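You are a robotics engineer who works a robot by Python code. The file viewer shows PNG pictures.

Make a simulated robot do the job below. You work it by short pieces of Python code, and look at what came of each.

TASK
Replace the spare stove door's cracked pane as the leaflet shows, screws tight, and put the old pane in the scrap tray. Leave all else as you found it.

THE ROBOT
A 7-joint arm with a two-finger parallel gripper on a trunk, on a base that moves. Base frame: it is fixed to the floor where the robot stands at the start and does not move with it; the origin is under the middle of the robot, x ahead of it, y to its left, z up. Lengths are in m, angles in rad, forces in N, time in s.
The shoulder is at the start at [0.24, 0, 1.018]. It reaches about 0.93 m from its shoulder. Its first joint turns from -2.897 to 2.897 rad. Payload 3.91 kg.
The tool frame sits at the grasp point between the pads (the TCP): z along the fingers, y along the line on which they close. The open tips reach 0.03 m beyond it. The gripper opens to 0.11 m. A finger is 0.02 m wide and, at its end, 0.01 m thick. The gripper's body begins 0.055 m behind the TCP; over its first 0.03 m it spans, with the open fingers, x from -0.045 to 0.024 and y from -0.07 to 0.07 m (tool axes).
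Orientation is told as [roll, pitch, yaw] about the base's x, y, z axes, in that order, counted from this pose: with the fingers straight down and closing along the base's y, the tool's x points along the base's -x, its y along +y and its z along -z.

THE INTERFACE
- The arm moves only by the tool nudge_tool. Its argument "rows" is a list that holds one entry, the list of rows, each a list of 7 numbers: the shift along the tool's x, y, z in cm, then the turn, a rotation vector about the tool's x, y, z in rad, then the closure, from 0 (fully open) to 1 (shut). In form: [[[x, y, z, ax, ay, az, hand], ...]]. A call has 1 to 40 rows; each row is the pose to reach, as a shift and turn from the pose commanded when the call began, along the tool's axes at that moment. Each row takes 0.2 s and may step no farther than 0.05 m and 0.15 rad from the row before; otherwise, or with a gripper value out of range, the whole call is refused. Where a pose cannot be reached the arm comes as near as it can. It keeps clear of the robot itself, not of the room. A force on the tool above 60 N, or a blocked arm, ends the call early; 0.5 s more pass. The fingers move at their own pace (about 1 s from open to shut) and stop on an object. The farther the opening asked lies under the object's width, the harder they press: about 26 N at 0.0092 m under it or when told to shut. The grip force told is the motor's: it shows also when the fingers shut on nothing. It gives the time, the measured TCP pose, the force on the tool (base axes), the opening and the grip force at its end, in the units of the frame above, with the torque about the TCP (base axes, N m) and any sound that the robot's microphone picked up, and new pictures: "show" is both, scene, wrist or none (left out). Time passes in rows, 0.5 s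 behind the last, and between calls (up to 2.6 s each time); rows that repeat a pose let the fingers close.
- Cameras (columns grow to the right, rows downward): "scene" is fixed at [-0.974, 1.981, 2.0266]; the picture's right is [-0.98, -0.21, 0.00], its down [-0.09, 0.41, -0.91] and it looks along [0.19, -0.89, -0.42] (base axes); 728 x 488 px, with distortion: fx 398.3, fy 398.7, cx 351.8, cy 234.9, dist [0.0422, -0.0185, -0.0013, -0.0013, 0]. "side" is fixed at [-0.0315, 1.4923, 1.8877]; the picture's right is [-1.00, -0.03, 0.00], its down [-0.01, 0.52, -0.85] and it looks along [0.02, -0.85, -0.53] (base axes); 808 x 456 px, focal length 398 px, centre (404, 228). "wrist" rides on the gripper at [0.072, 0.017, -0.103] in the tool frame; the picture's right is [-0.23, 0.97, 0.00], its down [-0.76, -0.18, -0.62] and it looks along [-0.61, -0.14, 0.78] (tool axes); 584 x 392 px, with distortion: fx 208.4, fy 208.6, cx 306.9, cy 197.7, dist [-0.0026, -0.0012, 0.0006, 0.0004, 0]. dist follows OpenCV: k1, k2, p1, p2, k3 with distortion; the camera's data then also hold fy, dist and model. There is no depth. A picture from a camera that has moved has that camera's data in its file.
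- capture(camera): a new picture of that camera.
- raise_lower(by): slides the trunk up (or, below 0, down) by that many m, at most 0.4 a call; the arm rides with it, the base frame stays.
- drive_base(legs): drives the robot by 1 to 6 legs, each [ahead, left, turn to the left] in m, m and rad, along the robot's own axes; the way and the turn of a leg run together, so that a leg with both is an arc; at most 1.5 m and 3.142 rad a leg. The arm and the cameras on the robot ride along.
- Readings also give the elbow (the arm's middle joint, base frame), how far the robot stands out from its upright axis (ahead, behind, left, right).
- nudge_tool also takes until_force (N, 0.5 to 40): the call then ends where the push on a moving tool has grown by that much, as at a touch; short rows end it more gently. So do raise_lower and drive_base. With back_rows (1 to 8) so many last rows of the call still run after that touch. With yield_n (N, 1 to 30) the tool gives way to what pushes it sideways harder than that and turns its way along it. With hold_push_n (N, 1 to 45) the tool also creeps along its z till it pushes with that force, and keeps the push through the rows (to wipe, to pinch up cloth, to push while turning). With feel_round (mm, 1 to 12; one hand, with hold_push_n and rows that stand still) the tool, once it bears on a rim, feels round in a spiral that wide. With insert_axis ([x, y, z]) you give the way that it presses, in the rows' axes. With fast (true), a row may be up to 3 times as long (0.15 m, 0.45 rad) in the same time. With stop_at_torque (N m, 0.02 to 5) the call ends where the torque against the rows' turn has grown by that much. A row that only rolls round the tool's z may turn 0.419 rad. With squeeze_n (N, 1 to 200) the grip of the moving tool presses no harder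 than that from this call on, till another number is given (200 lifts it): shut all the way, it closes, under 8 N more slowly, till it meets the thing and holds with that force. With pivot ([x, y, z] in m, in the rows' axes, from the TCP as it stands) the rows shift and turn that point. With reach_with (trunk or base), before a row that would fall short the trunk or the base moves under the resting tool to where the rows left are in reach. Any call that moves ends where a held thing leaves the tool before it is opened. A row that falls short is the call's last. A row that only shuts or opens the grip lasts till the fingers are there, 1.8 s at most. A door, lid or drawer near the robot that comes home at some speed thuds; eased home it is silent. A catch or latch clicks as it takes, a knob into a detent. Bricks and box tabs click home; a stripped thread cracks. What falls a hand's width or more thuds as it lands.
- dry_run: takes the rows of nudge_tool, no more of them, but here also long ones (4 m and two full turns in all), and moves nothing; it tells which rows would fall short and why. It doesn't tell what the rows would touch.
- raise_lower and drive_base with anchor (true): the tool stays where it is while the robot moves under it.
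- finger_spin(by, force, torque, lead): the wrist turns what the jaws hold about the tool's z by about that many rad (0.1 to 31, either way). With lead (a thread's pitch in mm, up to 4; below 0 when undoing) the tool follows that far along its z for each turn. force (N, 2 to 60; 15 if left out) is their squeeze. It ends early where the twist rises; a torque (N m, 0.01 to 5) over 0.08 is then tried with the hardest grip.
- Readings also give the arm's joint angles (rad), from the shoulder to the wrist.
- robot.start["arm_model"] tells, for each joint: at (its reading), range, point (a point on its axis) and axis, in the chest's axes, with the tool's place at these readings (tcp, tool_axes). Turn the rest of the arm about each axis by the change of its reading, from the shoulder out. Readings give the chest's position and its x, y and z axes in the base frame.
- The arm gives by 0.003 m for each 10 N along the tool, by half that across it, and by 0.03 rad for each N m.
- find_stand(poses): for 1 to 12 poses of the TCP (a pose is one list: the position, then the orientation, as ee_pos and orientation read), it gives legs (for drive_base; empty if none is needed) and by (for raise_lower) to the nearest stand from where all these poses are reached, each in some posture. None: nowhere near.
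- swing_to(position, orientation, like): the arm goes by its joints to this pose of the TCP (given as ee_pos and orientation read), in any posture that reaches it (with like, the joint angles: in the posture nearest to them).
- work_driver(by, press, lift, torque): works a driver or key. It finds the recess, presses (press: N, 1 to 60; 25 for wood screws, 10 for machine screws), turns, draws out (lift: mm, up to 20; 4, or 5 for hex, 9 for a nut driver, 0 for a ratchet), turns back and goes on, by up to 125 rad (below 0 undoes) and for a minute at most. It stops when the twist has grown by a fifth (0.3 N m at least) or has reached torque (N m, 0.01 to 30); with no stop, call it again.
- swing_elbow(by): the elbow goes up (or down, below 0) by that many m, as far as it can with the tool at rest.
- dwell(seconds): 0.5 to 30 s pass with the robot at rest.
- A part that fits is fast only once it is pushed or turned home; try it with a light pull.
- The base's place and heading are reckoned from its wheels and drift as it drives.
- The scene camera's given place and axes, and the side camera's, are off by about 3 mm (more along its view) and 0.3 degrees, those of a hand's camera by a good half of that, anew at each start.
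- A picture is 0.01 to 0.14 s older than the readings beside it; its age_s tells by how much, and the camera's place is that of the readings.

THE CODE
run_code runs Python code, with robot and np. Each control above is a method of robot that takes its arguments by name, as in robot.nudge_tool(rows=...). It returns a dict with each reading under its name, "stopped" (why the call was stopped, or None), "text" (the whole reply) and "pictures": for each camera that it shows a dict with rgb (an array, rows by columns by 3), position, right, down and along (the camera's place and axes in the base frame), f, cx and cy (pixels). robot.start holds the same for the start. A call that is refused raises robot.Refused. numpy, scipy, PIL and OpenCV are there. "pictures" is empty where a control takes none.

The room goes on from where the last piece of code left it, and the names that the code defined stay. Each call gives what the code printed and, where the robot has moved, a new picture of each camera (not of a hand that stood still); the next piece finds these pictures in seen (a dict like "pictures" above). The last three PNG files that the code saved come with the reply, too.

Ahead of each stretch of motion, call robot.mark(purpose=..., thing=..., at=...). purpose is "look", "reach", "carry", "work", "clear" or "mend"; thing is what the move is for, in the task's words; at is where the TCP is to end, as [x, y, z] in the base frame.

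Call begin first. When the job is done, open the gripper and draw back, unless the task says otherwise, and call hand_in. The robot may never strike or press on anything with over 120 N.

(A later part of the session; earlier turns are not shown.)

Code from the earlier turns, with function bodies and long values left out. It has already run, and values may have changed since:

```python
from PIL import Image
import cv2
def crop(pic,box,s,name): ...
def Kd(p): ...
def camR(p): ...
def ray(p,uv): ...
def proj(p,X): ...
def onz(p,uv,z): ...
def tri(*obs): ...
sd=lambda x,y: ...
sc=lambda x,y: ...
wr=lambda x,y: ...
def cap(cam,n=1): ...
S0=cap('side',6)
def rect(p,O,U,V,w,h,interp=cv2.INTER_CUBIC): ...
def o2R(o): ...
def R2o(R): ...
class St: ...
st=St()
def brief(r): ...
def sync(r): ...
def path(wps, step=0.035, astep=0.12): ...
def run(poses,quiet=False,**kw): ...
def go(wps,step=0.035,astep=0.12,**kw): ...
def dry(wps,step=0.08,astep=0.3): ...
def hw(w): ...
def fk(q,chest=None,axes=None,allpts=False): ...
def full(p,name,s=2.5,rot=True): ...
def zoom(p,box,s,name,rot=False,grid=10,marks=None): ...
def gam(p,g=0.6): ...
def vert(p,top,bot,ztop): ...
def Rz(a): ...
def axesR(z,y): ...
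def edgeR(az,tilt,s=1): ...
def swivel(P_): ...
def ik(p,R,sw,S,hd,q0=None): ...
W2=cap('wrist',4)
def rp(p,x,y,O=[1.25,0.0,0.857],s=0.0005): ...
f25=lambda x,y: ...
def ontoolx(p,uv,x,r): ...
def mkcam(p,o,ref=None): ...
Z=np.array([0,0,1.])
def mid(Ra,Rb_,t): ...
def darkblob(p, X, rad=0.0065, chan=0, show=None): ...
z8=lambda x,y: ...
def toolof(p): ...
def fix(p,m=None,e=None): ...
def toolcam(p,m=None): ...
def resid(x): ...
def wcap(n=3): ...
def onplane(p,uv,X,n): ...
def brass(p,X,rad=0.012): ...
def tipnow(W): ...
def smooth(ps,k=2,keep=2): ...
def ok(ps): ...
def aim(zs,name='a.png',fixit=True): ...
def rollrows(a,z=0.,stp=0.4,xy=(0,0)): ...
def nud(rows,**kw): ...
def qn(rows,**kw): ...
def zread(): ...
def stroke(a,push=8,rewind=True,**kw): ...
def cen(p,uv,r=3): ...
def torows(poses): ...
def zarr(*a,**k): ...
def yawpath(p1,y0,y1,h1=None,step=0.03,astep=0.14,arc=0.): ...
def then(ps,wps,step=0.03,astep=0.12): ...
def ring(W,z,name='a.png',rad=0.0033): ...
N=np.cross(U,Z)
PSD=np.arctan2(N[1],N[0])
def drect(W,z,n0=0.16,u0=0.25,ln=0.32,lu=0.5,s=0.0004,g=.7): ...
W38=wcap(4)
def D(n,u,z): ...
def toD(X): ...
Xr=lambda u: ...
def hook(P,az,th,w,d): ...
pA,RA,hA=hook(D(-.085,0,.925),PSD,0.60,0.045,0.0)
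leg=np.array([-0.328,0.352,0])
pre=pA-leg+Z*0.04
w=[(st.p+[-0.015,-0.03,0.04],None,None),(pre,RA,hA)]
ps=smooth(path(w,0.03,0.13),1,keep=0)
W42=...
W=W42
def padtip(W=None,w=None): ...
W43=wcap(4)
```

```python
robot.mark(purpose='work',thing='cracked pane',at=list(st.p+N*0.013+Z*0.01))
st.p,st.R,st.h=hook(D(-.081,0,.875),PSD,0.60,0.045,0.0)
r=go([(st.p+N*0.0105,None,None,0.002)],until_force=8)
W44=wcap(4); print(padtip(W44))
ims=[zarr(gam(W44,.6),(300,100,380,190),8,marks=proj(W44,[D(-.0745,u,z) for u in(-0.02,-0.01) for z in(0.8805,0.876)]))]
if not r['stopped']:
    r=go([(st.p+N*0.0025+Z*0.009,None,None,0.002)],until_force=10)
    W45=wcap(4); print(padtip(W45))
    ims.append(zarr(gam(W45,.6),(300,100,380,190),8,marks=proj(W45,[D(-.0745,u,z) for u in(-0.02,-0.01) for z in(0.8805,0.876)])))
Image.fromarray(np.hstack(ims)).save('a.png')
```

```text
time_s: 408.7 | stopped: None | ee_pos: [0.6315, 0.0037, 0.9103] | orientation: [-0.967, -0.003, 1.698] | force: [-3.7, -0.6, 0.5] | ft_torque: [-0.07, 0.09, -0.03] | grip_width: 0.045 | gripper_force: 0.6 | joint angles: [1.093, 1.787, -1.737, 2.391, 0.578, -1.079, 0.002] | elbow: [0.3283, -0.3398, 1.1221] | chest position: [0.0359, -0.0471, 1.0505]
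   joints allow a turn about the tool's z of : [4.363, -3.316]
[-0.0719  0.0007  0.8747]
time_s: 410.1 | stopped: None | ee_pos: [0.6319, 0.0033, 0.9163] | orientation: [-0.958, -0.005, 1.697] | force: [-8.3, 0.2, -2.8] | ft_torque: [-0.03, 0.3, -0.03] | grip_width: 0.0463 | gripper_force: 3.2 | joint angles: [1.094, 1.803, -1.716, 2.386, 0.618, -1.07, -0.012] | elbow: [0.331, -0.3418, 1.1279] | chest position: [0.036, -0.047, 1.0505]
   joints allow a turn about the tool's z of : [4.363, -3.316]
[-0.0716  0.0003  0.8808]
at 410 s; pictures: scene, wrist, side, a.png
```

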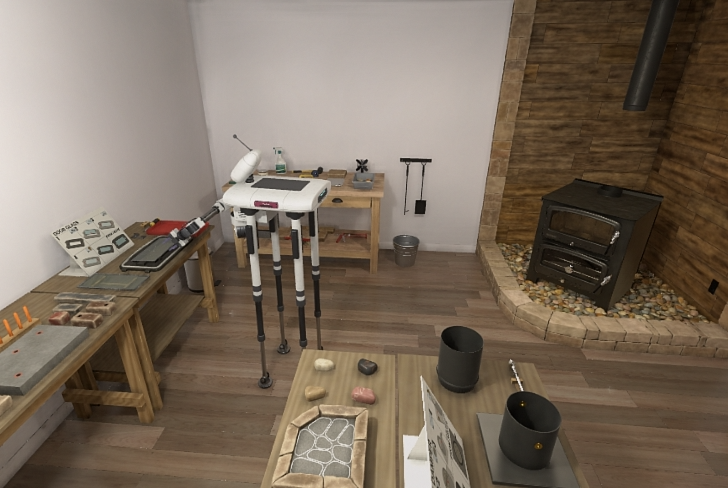

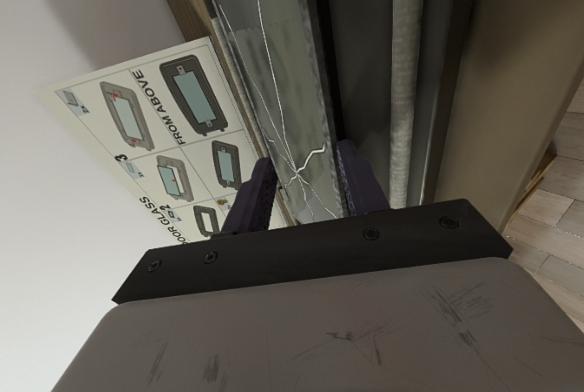

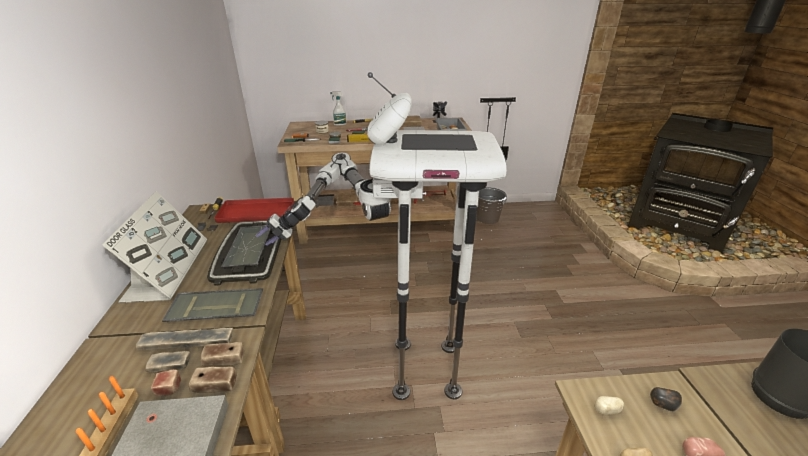

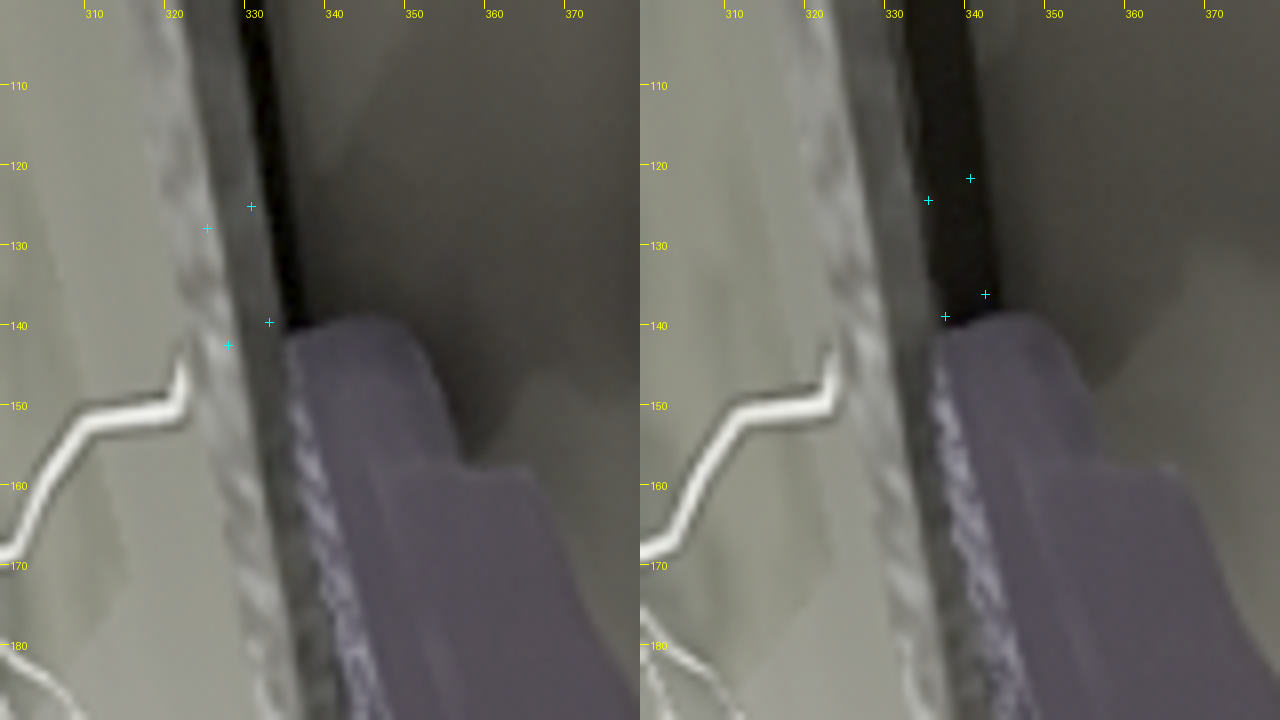

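```python
def hookpath(keys,az,ns):
    # keys: (n,u,z,theta,w,d)
    out=[]
    for a,b,n in zip(keys[:-1],keys[1:],ns):
        for t in np.linspace(0,1,n+1)[1:]:
            k=np.array(a)+(np.array(b)-np.array(a))*t; out.append(hook(D(*k[:3]),az,*k[3:]))
    return out
print(toD(st.p+st.R@[0,0.0225,0.03]))
k0=(-.068,0,.884,0.60,0.045,0); k1=(-.067,0,.899,0.28,0.045,0.001)
r=run(hookpath([k0,k1],PSD,[10]),until_force=8)
W46=wcap(4); print(padtip(W46)); zoom(gam(W46,.6),(290,100,390,220),8,'a.png')
```

```text
[-0.068 -0.     0.884]
time_s: 412.6 | stopped: None | ee_pos: [0.6225, 0.0024, 0.9273] | orientation: [-1.277, 0.001, 1.698] | force: [-9.9, -1.5, -1.2] | ft_torque: [-0.01, 0.34, -0.04] | grip_width: 0.0458 | gripper_force: 2.5 | joint angles: [1.143, 1.653, -1.819, 2.485, 0.087, -1.185, 0.115] | elbow: [0.3199, -0.3579, 1.0711] | chest position: [0.0341, -0.0473, 1.0489]
   joints allow a turn about the tool's z of : [4.363, -3.665]
[-0.0715  0.0004  0.8968]
at 413 s; pictures: scene, wrist, side, a.png
```

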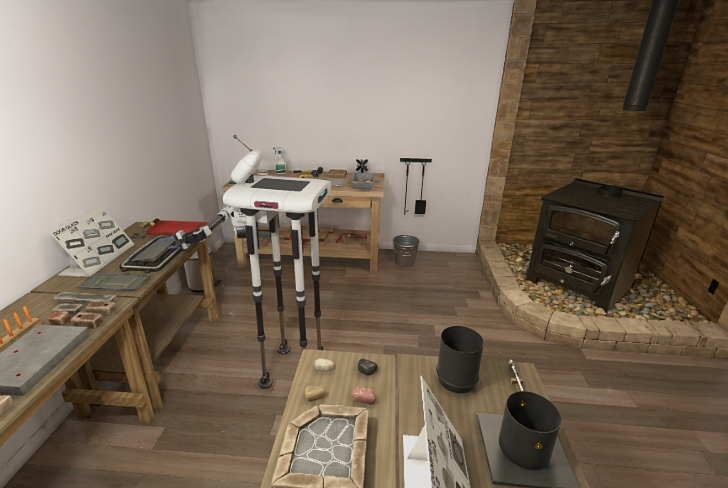

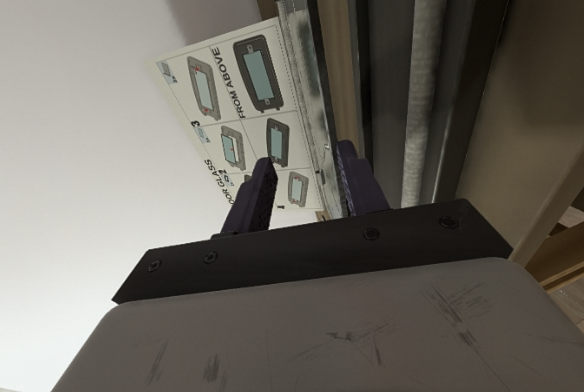

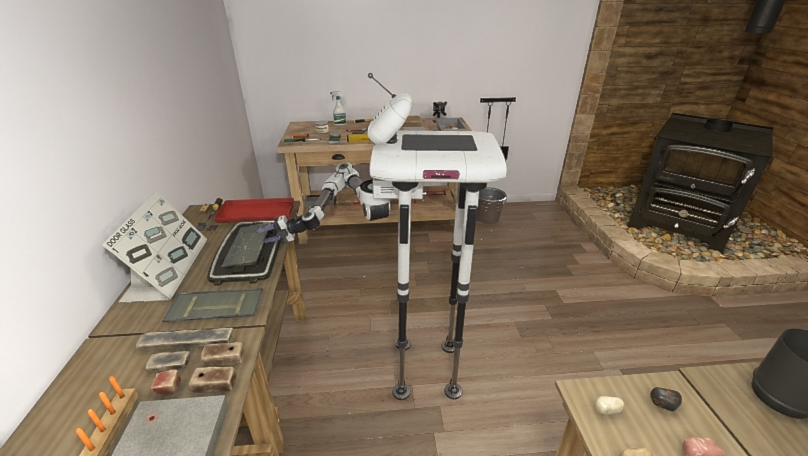

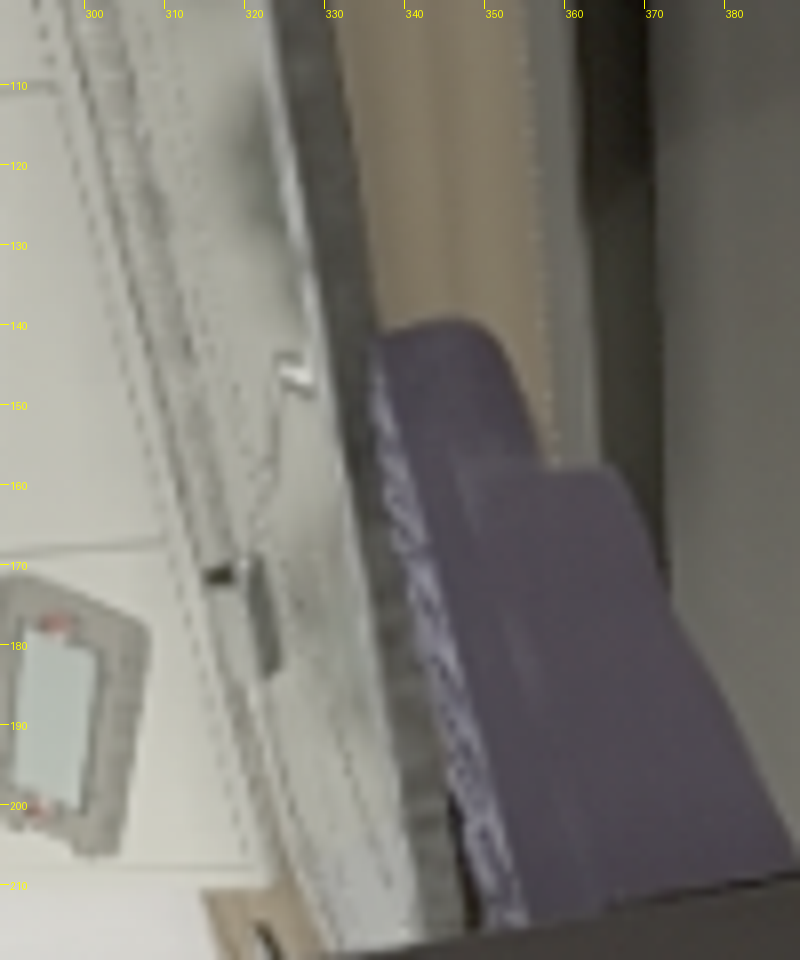

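```python
k2=(-.067,0,.899,0.24,0.045,0.007)
r=run(hookpath([k1,k2],PSD,[6]),until_force=11)
W47=wcap(4); print(padtip(W47)); zoom(gam(W47,.6),(290,100,390,220),8,'a.png')
```

```text
time_s: 414.4 | stopped: stopped in row 6: the force on the tool changed by as much as was asked; the commanded pose now lies on the row's line, as far along as the tool got | ee_pos: [0.623, 0.0027, 0.9256] | orientation: [-1.299, -0.001, 1.694] | force: [0.1, 0.7, -0.2] | ft_torque: [0.03, 0.02, -0.01] | grip_width: 0.0453 | gripper_force: 0.1 | joint angles: [1.141, 1.63, -1.833, 2.484, 0.042, -1.196, 0.119] | elbow: [0.3212, -0.3567, 1.0592] | chest position: [0.0358, -0.0457, 1.0477]
   joints allow a turn about the tool's z of : [4.363, -3.665]
   stopped in row 6 : the force on the tool changed by as much as was asked; the commanded pose now lies on the row's line, as far along as the tool got
[-0.0693  0.0008  0.8962]
at 414 s; pictures: scene, wrist, side, a.png
```

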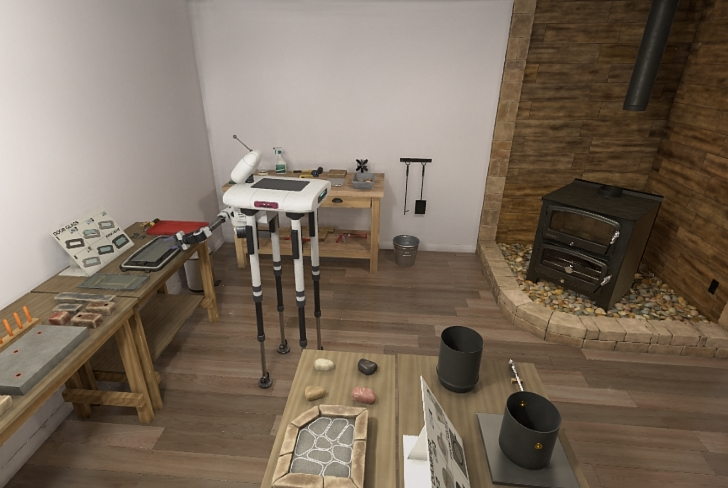

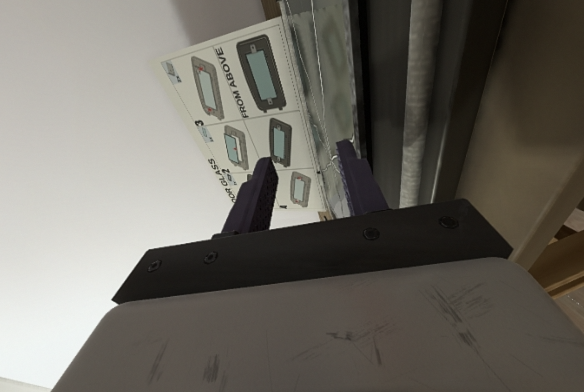

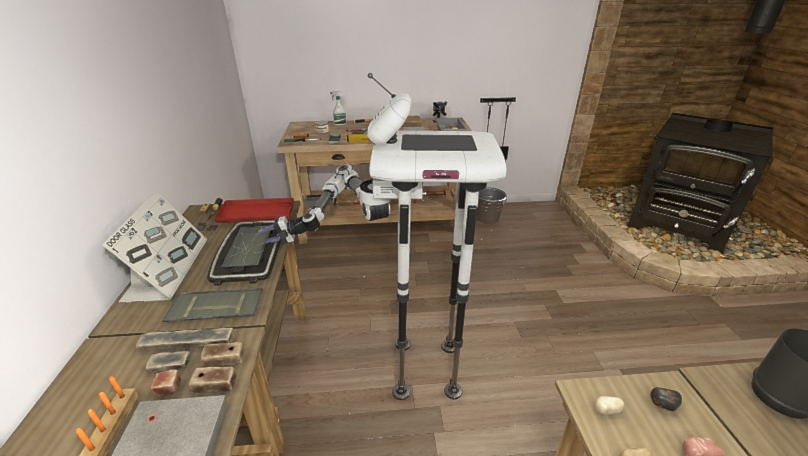

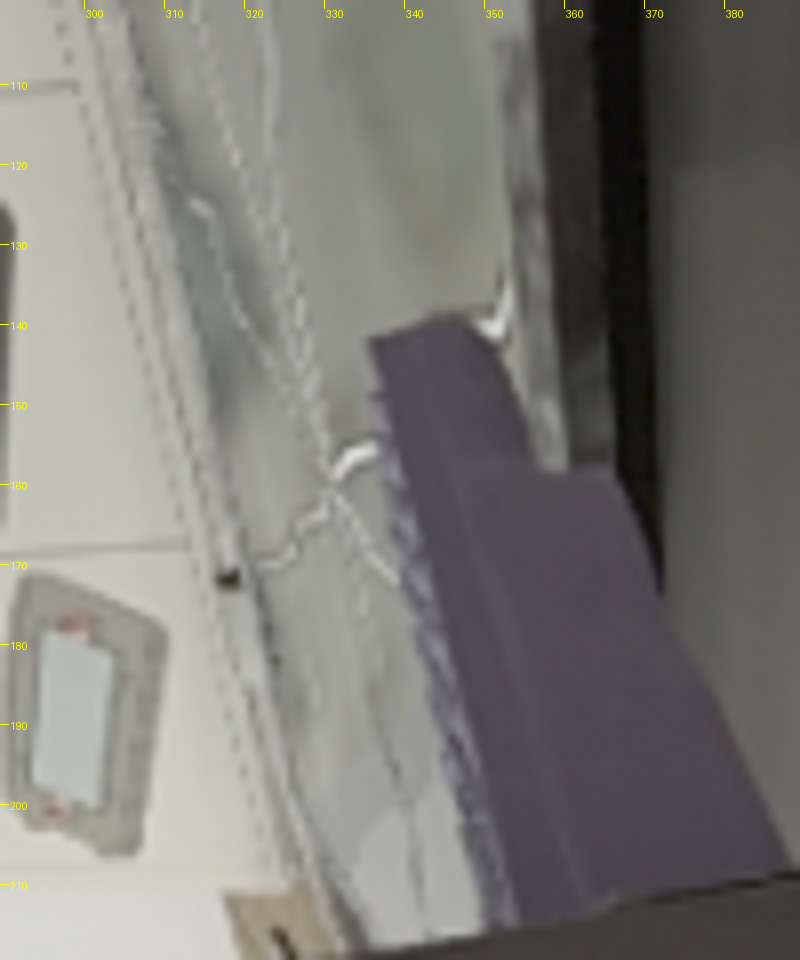

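```python
print(st.last['text'])
S6=cap('side',8)
Image.fromarray(np.hstack([zarr(gam(S,.8),(200,210,295,292),7) for S in(S0,S6)])).save('a.png')
def shift(A,B,box):
    a,b=[cv2.cvtColor(S['rgb'][box[1]:box[3],box[0]:box[2]],cv2.COLOR_RGB2GRAY).astype(np.float32) for S in(A,B)]
    return cv2.findTransformECC(a,b,np.eye(2,3,dtype=np.float32),cv2.MOTION_TRANSLATION,(3,100,1e-6),None,1)[1][:,2]
print('door left end px',shift(S0,S6,(205,271,270,287)),'far right',shift(S0,S6,(222,223,236,245)),'new pane (ref)',shift(S0,S6,(160,302,260,324)))
for W,pix in((W43,[(318.5,126),(324.3,123.5),(327.5,123),(366,120),(387,120)]),(W47,[(357,120),(363.5,120),(370.5,120)]),(W46,[(326,120),(333.3,120),(356.5,120),(362,120),(371,120)])):
    print([np.round(toD(onz(W,p,z))[0],4) for p,z in zip(pix,[0.8805,0.876,0.867,0.87,0.87] if W is not W46 else [0.9015,0.897,0.876,0.876,0.867])])
Image.fromarray(np.hstack([zarr(gam(W,.7),(310,120,380,190),10) for W in(W2,)]+[zarr(gam(W2,.7),(370,115,440,185),10)])).save('b.png')
```

```text
time_s: 414.4
ee_pos: [0.623, 0.0027, 0.9256]
orientation: [-1.299, -0.001, 1.694]
force: [0.1, 0.7, -0.2]
ft_torque: [0.03, 0.02, -0.01]
grip_width: 0.0453
gripper_force: 0.1
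joint angles: [1.141, 1.63, -1.833, 2.484, 0.042, -1.196, 0.119]
elbow: [0.3212, -0.3567, 1.0592]
joints allow a turn about the tool's z of: [4.363, -3.665]
trunk travel left (down, up): [-0.563, 0.119]
robot x, y, heading: [-0.1059, -0.0461, 0.006]
stands out: [0.765, 0.34, 0.34, 0.38]
chest position: [0.0358, -0.0457, 1.0477]
chest axes: [[1.0, 0.0066, 0.0001], [-0.0066, 1.0, 0.0001], [-0.0001, -0.0001, 1.0]]
stopped in row 6: the force on the tool changed by as much as was asked; the commanded pose now lies on the row's line, as far along as the tool got
door left end px [-0.0142 -0.0083] far right [-0.0259  0.0778] new pane (ref) [ 0.0206 -0.0027]
[np.float64(-0.0745), np.float64(-0.0751), np.float64(-0.0662), np.float64(-0.1065), np.float64(-0.1205)]
[np.float64(-0.0743), np.float64(-0.0742), np.float64(-0.0665)]
[np.float64(-0.0776), np.float64(-0.0779), np.float64(-0.0663), np.float64(-0.0743), np.float64(-0.0699)]
at 414 s; pictures: a.png, b.png
```

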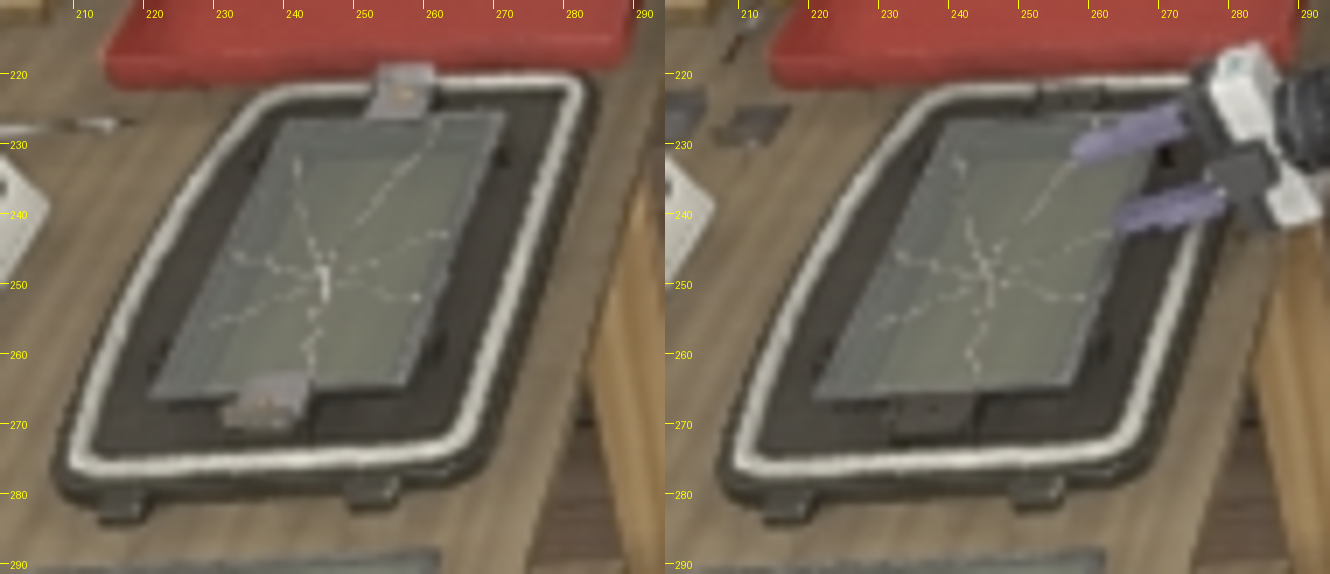

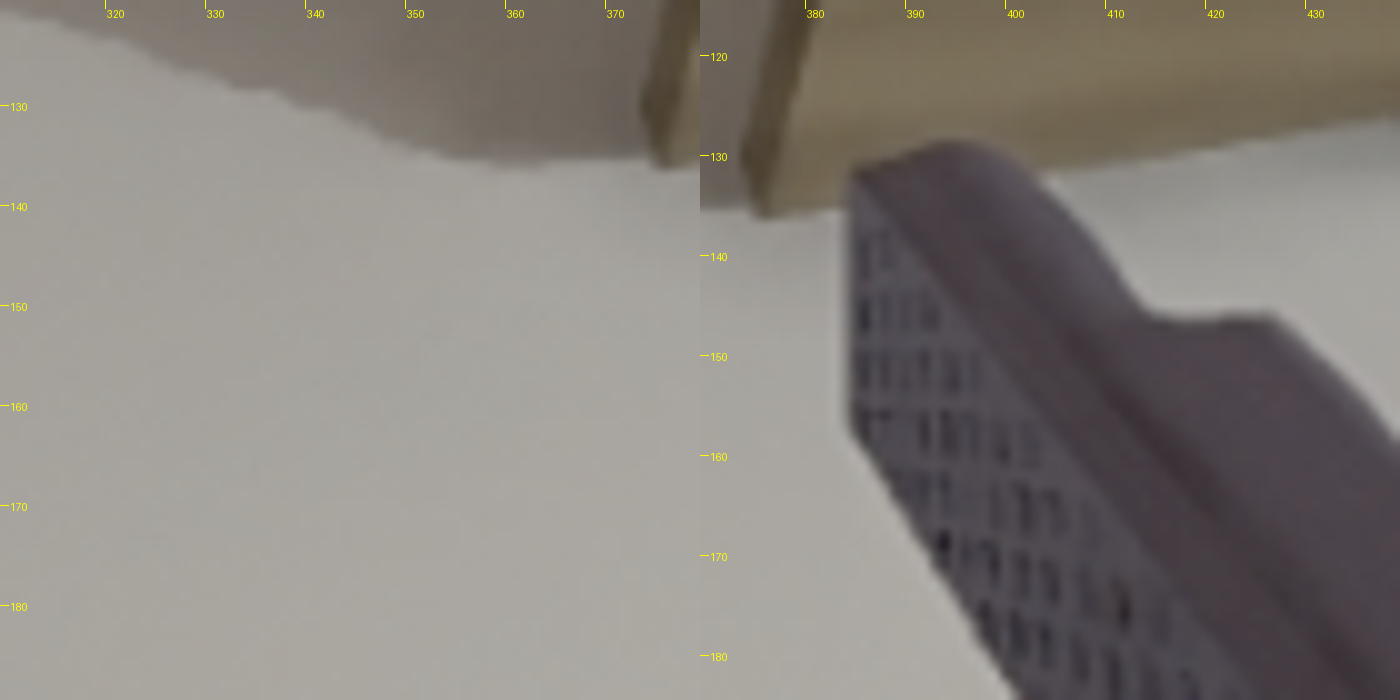

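```python
W=W47; st.p=(st.p+W['t'])/2; st.R=mid(st.R,W['R'],.5); st.h=hw(0.045)
robot.mark(purpose='mend',thing='cracked pane',at=list(hook(D(-.068,0,.872),PSD,1.05,0.045,0)[0]))
r=run(hookpath([(-.0693,0,.8965,0.27,0.045,0),(-.079,0,.893,0.7,0.045,0),(-.079,0,.879,1.05,0.045,0)],PSD,[4,4]),quiet=True); e=padtip()-[-.079,0,.879]; print(e)
st.p=st.p+N*e[0]*.7+Z*e[2]*.7
r=run(hookpath([(-.079,0,.879,1.05,0.045,0),(-.078,0,.8713,1.05,0.045,0)],PSD,[3])); print(padtip())
r=run(hookpath([(-.078,0,.8713,1.05,0.045,0),(-.0672,0,.8713,1.05,0.045,0)],PSD,[5]))
W48=wcap(4); print(padtip(W48)); zoom(gam(W48,.6),(290,100,390,220),8,'a.png')
```

```text
[-0.0003  0.0013 -0.0008]
time_s: 417.3 | stopped: None | ee_pos: [0.6416, 0.0052, 0.9089] | orientation: [-0.519, -0.004, 1.695] | force: [0.9, -0.3, -0.3] | ft_torque: [0.01, -0.03, -0.01] | grip_width: 0.0453 | gripper_force: 0.1 | joint angles: [0.991, 1.868, -1.627, 2.138, 1.314, -1.115, -0.41] | elbow: [0.3553, -0.3127, 1.1534] | chest position: [0.0357, -0.0457, 1.048]
   joints allow a turn about the tool's z of : [3.84, -2.618]
[-0.0779  0.      0.8721]
time_s: 418.6 | stopped: None | ee_pos: [0.6505, 0.0059, 0.9086] | orientation: [-0.513, -0.002, 1.695] | force: [-4.8, -3.2, 0.4] | ft_torque: [-0.02, 0.23, 0.04] | grip_width: 0.0462 | gripper_force: 2.2 | joint angles: [0.972, 1.862, -1.632, 2.107, 1.325, -1.117, -0.429] | elbow: [0.3609, -0.3066, 1.1496] | chest position: [0.0354, -0.0458, 1.0481]
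   joints allow a turn about the tool's z of : [4.014, -2.618]
[-0.0701  0.0004  0.8713]
at 419 s; pictures: scene, wrist, side, a.png
```

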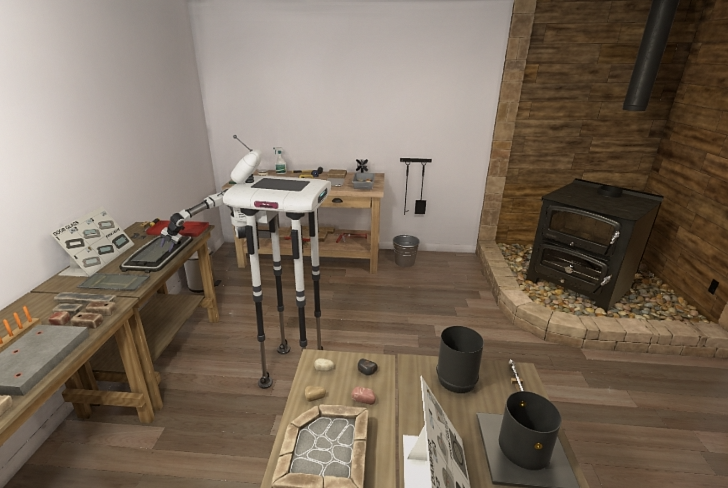

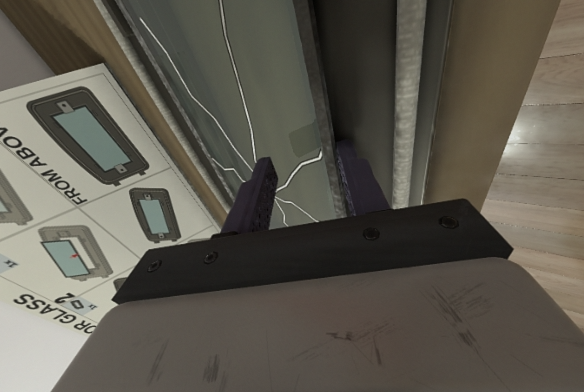

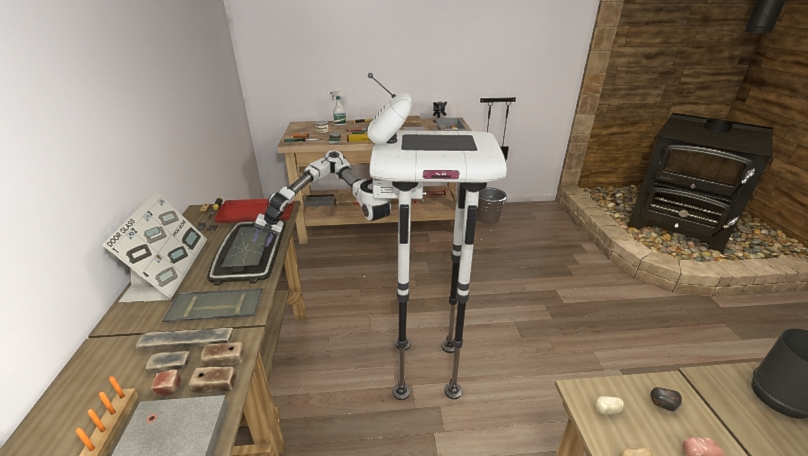

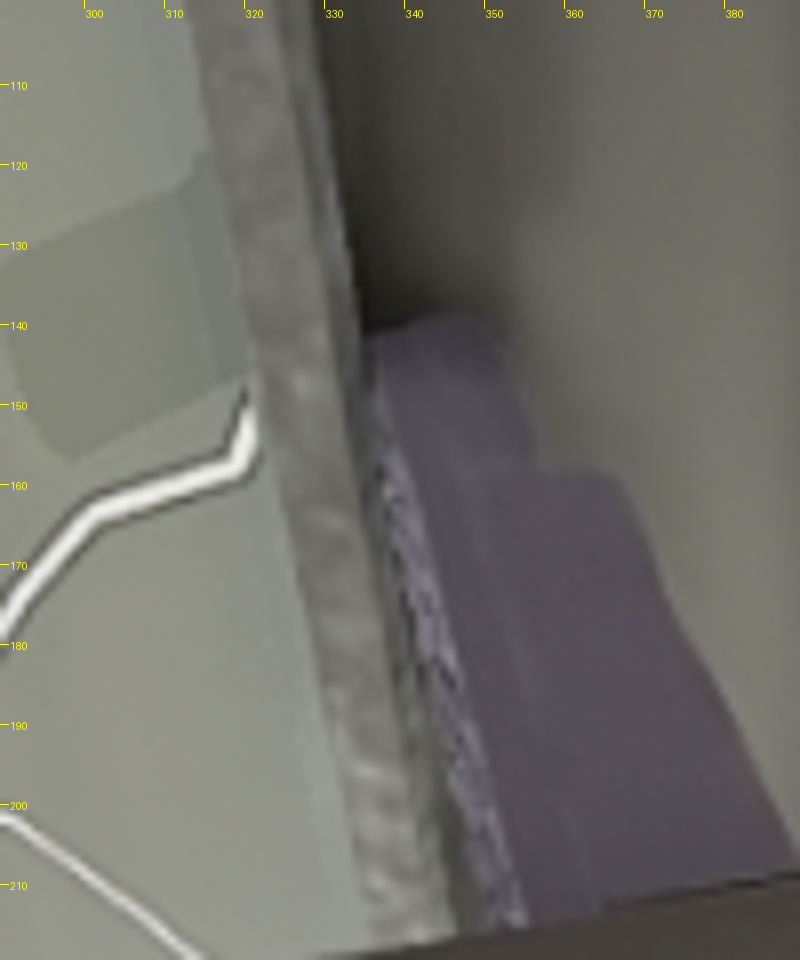

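```python
k0=(-.0687,0,.8739,1.05,0.045,0.003); k1=(-.067,0,.884,0.95,0.045,0.003); k2=(-.0668,0,.900,0.30,0.045,0.003)
robot.mark(purpose='work',thing='cracked pane',at=list(hook(D(*k2[:3]),PSD,*k2[3:])[0]))
r=run(hookpath([k0,k1],PSD,[4])); W49=wcap(3); print(padtip(W49))
ims=[zarr(gam(W49,.6),(300,100,390,220),7)]
if r['force'][2]<-1.0:
    r=run(hookpath([k1,k2],PSD,[13])); W50=wcap(3); print(padtip(W50)); ims.append(zarr(gam(W50,.6),(300,100,390,220),7))
Image.fromarray(np.hstack(ims)).save('a.png')
```

```text
time_s: 419.8 | stopped: None | ee_pos: [0.6479, 0.006, 0.9178] | orientation: [-0.605, -0.002, 1.697] | force: [-7.9, 0.1, -2.1] | ft_torque: [-0.06, 0.3, 0.0] | grip_width: 0.0468 | gripper_force: 4.2 | joint angles: [1.005, 1.878, -1.625, 2.169, 1.222, -1.08, -0.354] | elbow: [0.3513, -0.3159, 1.1533] | chest position: [0.0354, -0.0456, 1.0479]
   joints allow a turn about the tool's z of : [4.014, -2.793]
[-0.069   0.0012  0.8797]
time_s: 422.7 | stopped: None | ee_pos: [0.6288, 0.0047, 0.9278] | orientation: [-1.269, -0.002, 1.694] | force: [-0.8, -0.7, -2.8] | ft_torque: [-0.02, 0.03, 0.01] | grip_width: 0.0456 | gripper_force: 1.3 | joint angles: [1.14, 1.623, -1.789, 2.468, 0.119, -1.183, 0.075] | elbow: [0.3214, -0.3578, 1.0581] | chest position: [0.0356, -0.0461, 1.0459]
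   joints allow a turn about the tool's z of : [4.363, -3.665]
[-0.0636  0.0011  0.8974]
at 423 s; pictures: scene, wrist, side, a.png
```

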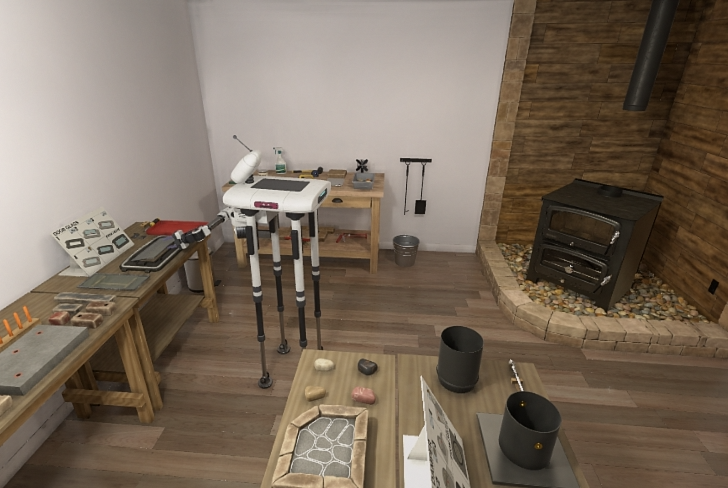

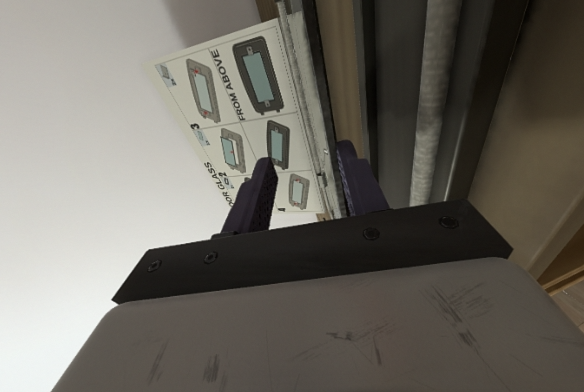

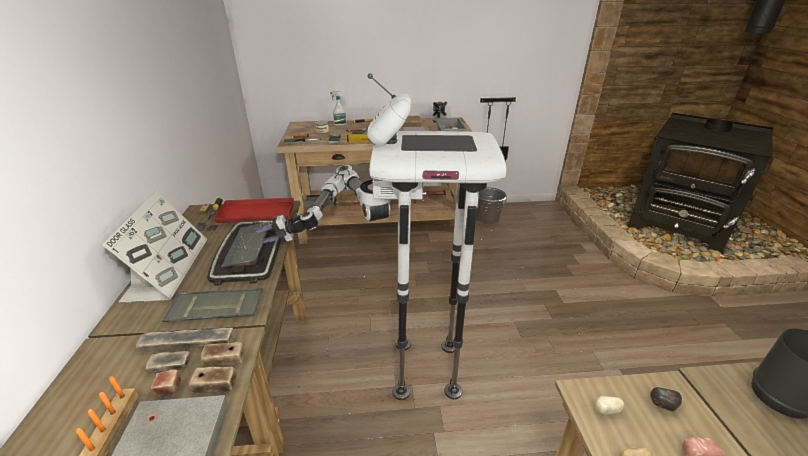

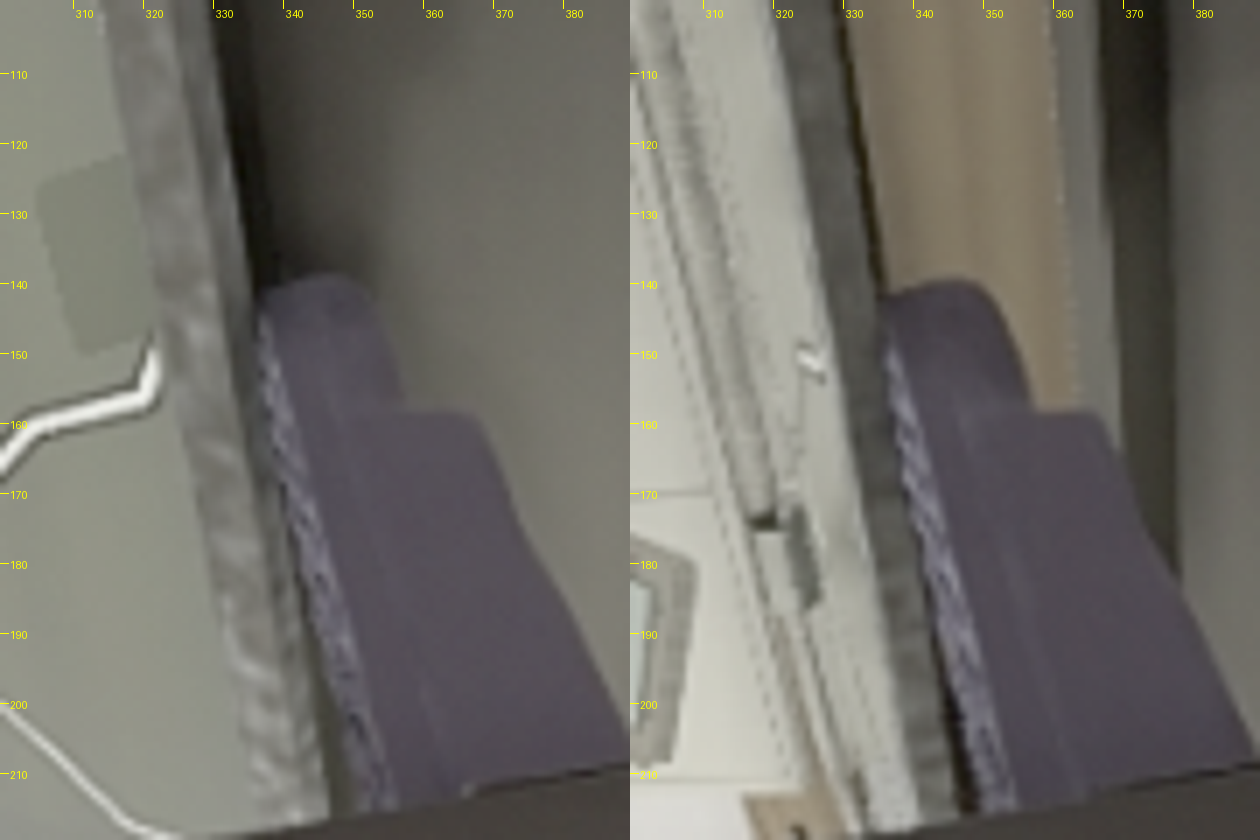

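```python
pG,RG,_=hook(D(-.0626,0,.9285),PSD,0.38,0.0045,0.033)
r=go([(pG,RG,None,0.005)]); print(padtip())
r=go([(None,None,hw(0.02))],quiet=True)
r=go([(None,None,1.0)])
W51=wcap(3); full(gam(W51,.7),'a.png',s=2,rot=False)
S=cap('side',4); zoom(gam(S,.8),(200,190,310,292),9,'b.png')
```

```text
time_s: 424.2 | stopped: None | ee_pos: [0.6539, 0.0071, 0.9284] | orientation: [-1.19, 0.004, 1.69] | force: [-3.0, -1.1, -2.0] | ft_torque: [0.02, 0.05, -0.01] | grip_width: 0.0457 | gripper_force: 1.3 | joint angles: [1.089, 1.665, -1.745, 2.381, 0.274, -1.136, 0.033] | elbow: [0.3353, -0.3475, 1.0749] | chest position: [0.0356, -0.046, 1.0459]
   joints allow a turn about the tool's z of : [4.363, -3.491]
[-0.0417  0.0006  0.896 ]
time_s: 426.2 | stopped: None | ee_pos: [0.6543, 0.0073, 0.9287] | orientation: [-1.186, 0.005, 1.693] | force: [-3.3, -0.6, -1.6] | ft_torque: [-0.02, 0.09, -0.02] | grip_width: 0.0049 | gripper_force: 26.2 | joint angles: [1.087, 1.667, -1.742, 2.377, 0.281, -1.136, 0.031] | elbow: [0.3353, -0.3474, 1.0734] | chest position: [0.0355, -0.0461, 1.0459]
   mean force : [-2.56, -0.37, -1.21]
   joints allow a turn about the tool's z of : [4.363, -3.491]
at 426 s; pictures: scene, wrist, side, a.png, b.png
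```

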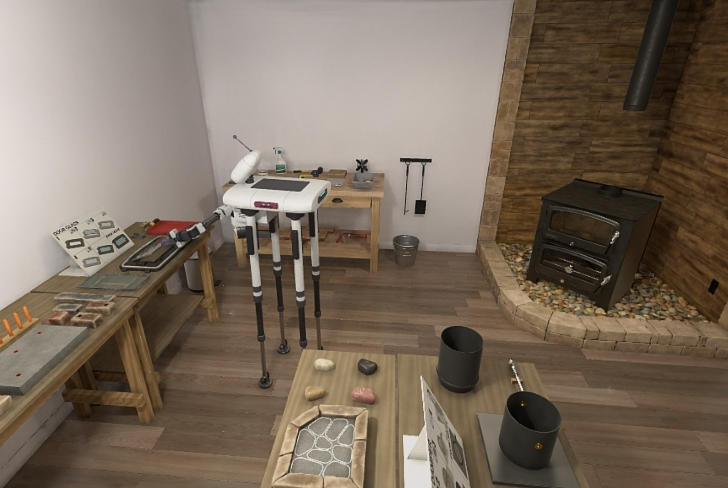

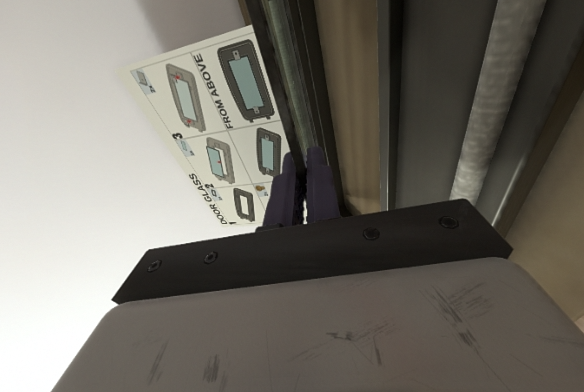

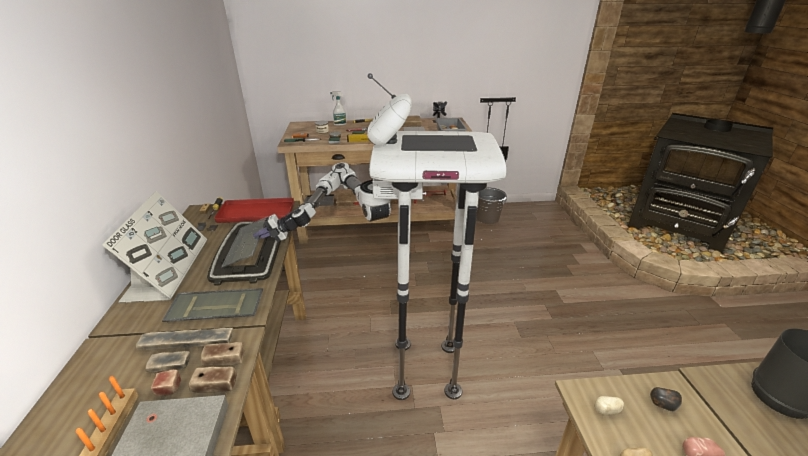

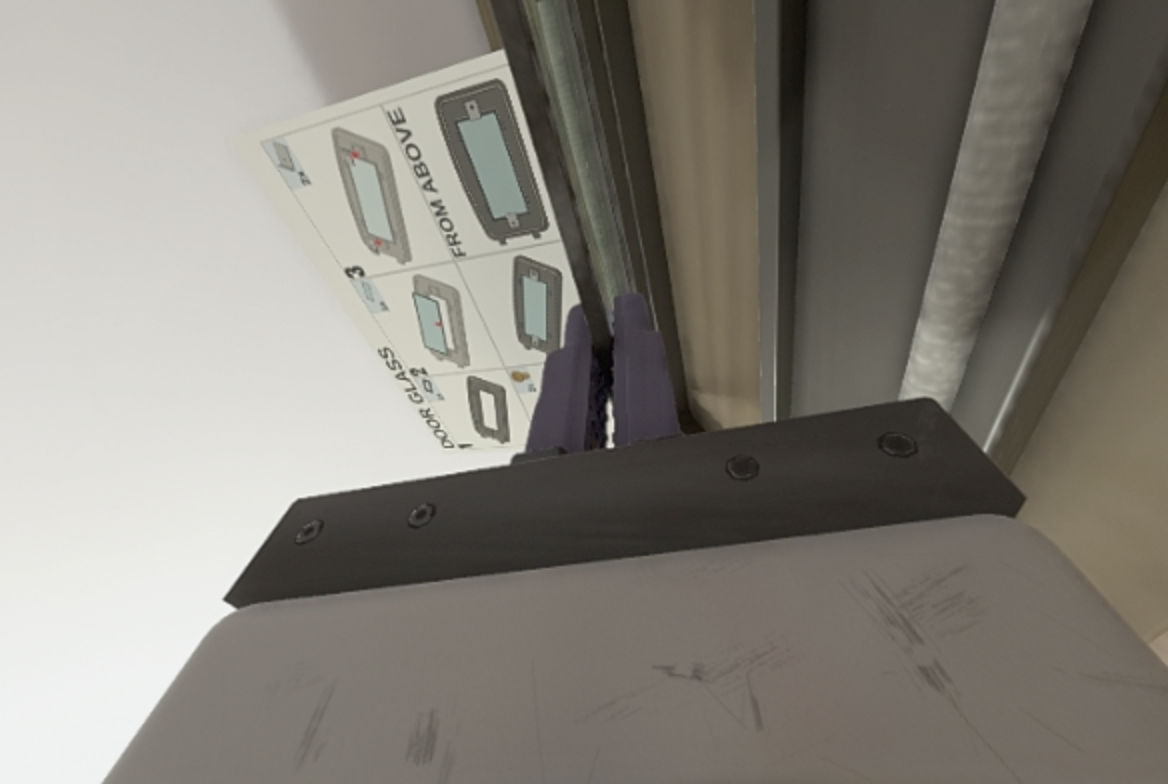

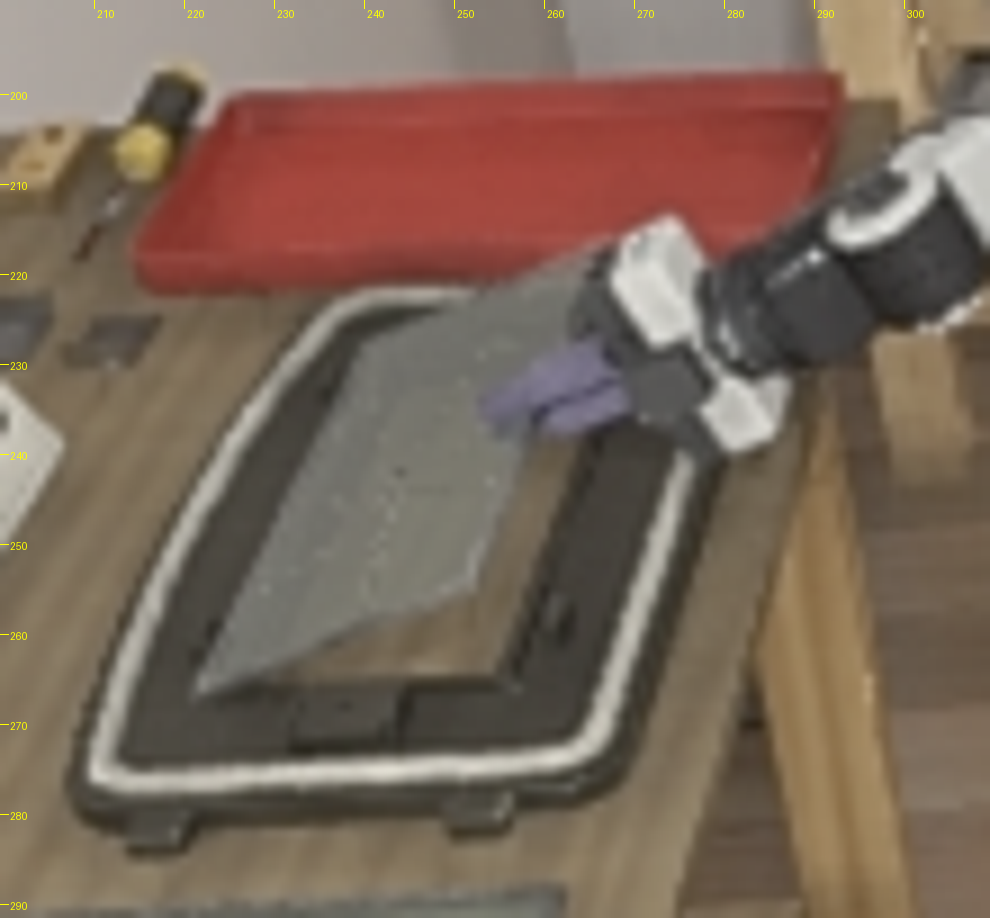

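```python
AZT=PSD-np.pi/2
kT=(.0485,-.3195,.9335,0.55,0.0049,0.033)
pT,RT,_=hook(D(*kT[:3]),AZT,*kT[3:])
robot.mark(purpose='carry',thing='cracked pane',at=list(pT))
r=go([(st.p-N*0.002+Z*0.006,None,None,0.003),(st.p-N*0.003+Z*0.018,None,None,0.005)])
W52=wcap(3)
Image.fromarray(np.hstack([zarr(gam(W,.6),(230,0,360,230),4) for W in(W51,W52)])).save('a.png')
def azpath(p0,p1,a0,a1,t0,t1,n,arc=0.):
    out=[]
    for s in np.linspace(0,1,n+1)[1:]:
        t=s-0.6*np.sin(2*np.pi*s)/(2*np.pi)
        out.append((p0+(p1-p0)*t+Z*arc*np.sin(np.pi*s),edgeR(a0+(a1-a0)*t,t0+(t1-t0)*t,-1),st.h))
    return out
PC=np.array([[x,0.0025,z] for x in(-.161,.161) for z in(-0.003,0.145)])
ps=path([(st.p+Z*0.025,None,None,0.009)]); ps+=azpath(ps[-1][0],pT+Z*0.06,PSD,AZT,0.38,0.55,26,0.005); ps=then(ps,[(pT+Z*0.03,None,None,0.01)])
C=np.array([p+PC@R.T for p,R,h in ps]); print(C[3:-3,:,2].min(),C[...,0].max()); print(C[::4,1])
ok(then(ps,[(pT,None,None)]))
```

```text
time_s: 427.9 | stopped: None | ee_pos: [0.652, 0.0047, 0.9473] | orientation: [-1.184, 0.005, 1.693] | force: [0.4, 0.5, -5.8] | ft_torque: [-0.1, 0.42, 0.01] | grip_width: 0.0049 | gripper_force: 26.0 | joint angles: [1.101, 1.703, -1.702, 2.393, 0.335, -1.131, 0.03] | elbow: [0.3323, -0.3476, 1.0919] | chest position: [0.0362, -0.0472, 1.0487]
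   joints allow a turn about the tool's z of : [4.363, -3.491]
0.9160996638921594 0.9772197105056374
[[ 0.7656  0.1821  0.8997]
 [ 0.779   0.166   0.9175]
 [ 0.8194  0.1125  0.9195]
 [ 0.8818  0.008   0.9208]
 [ 0.9401 -0.1376  0.9209]
 [ 0.9696 -0.2737  0.9201]
 [ 0.9768 -0.3595  0.9184]
 [ 0.977  -0.403   0.9161]]
every row is in reach
at 428 s; pictures: scene, wrist, side, a.png
```

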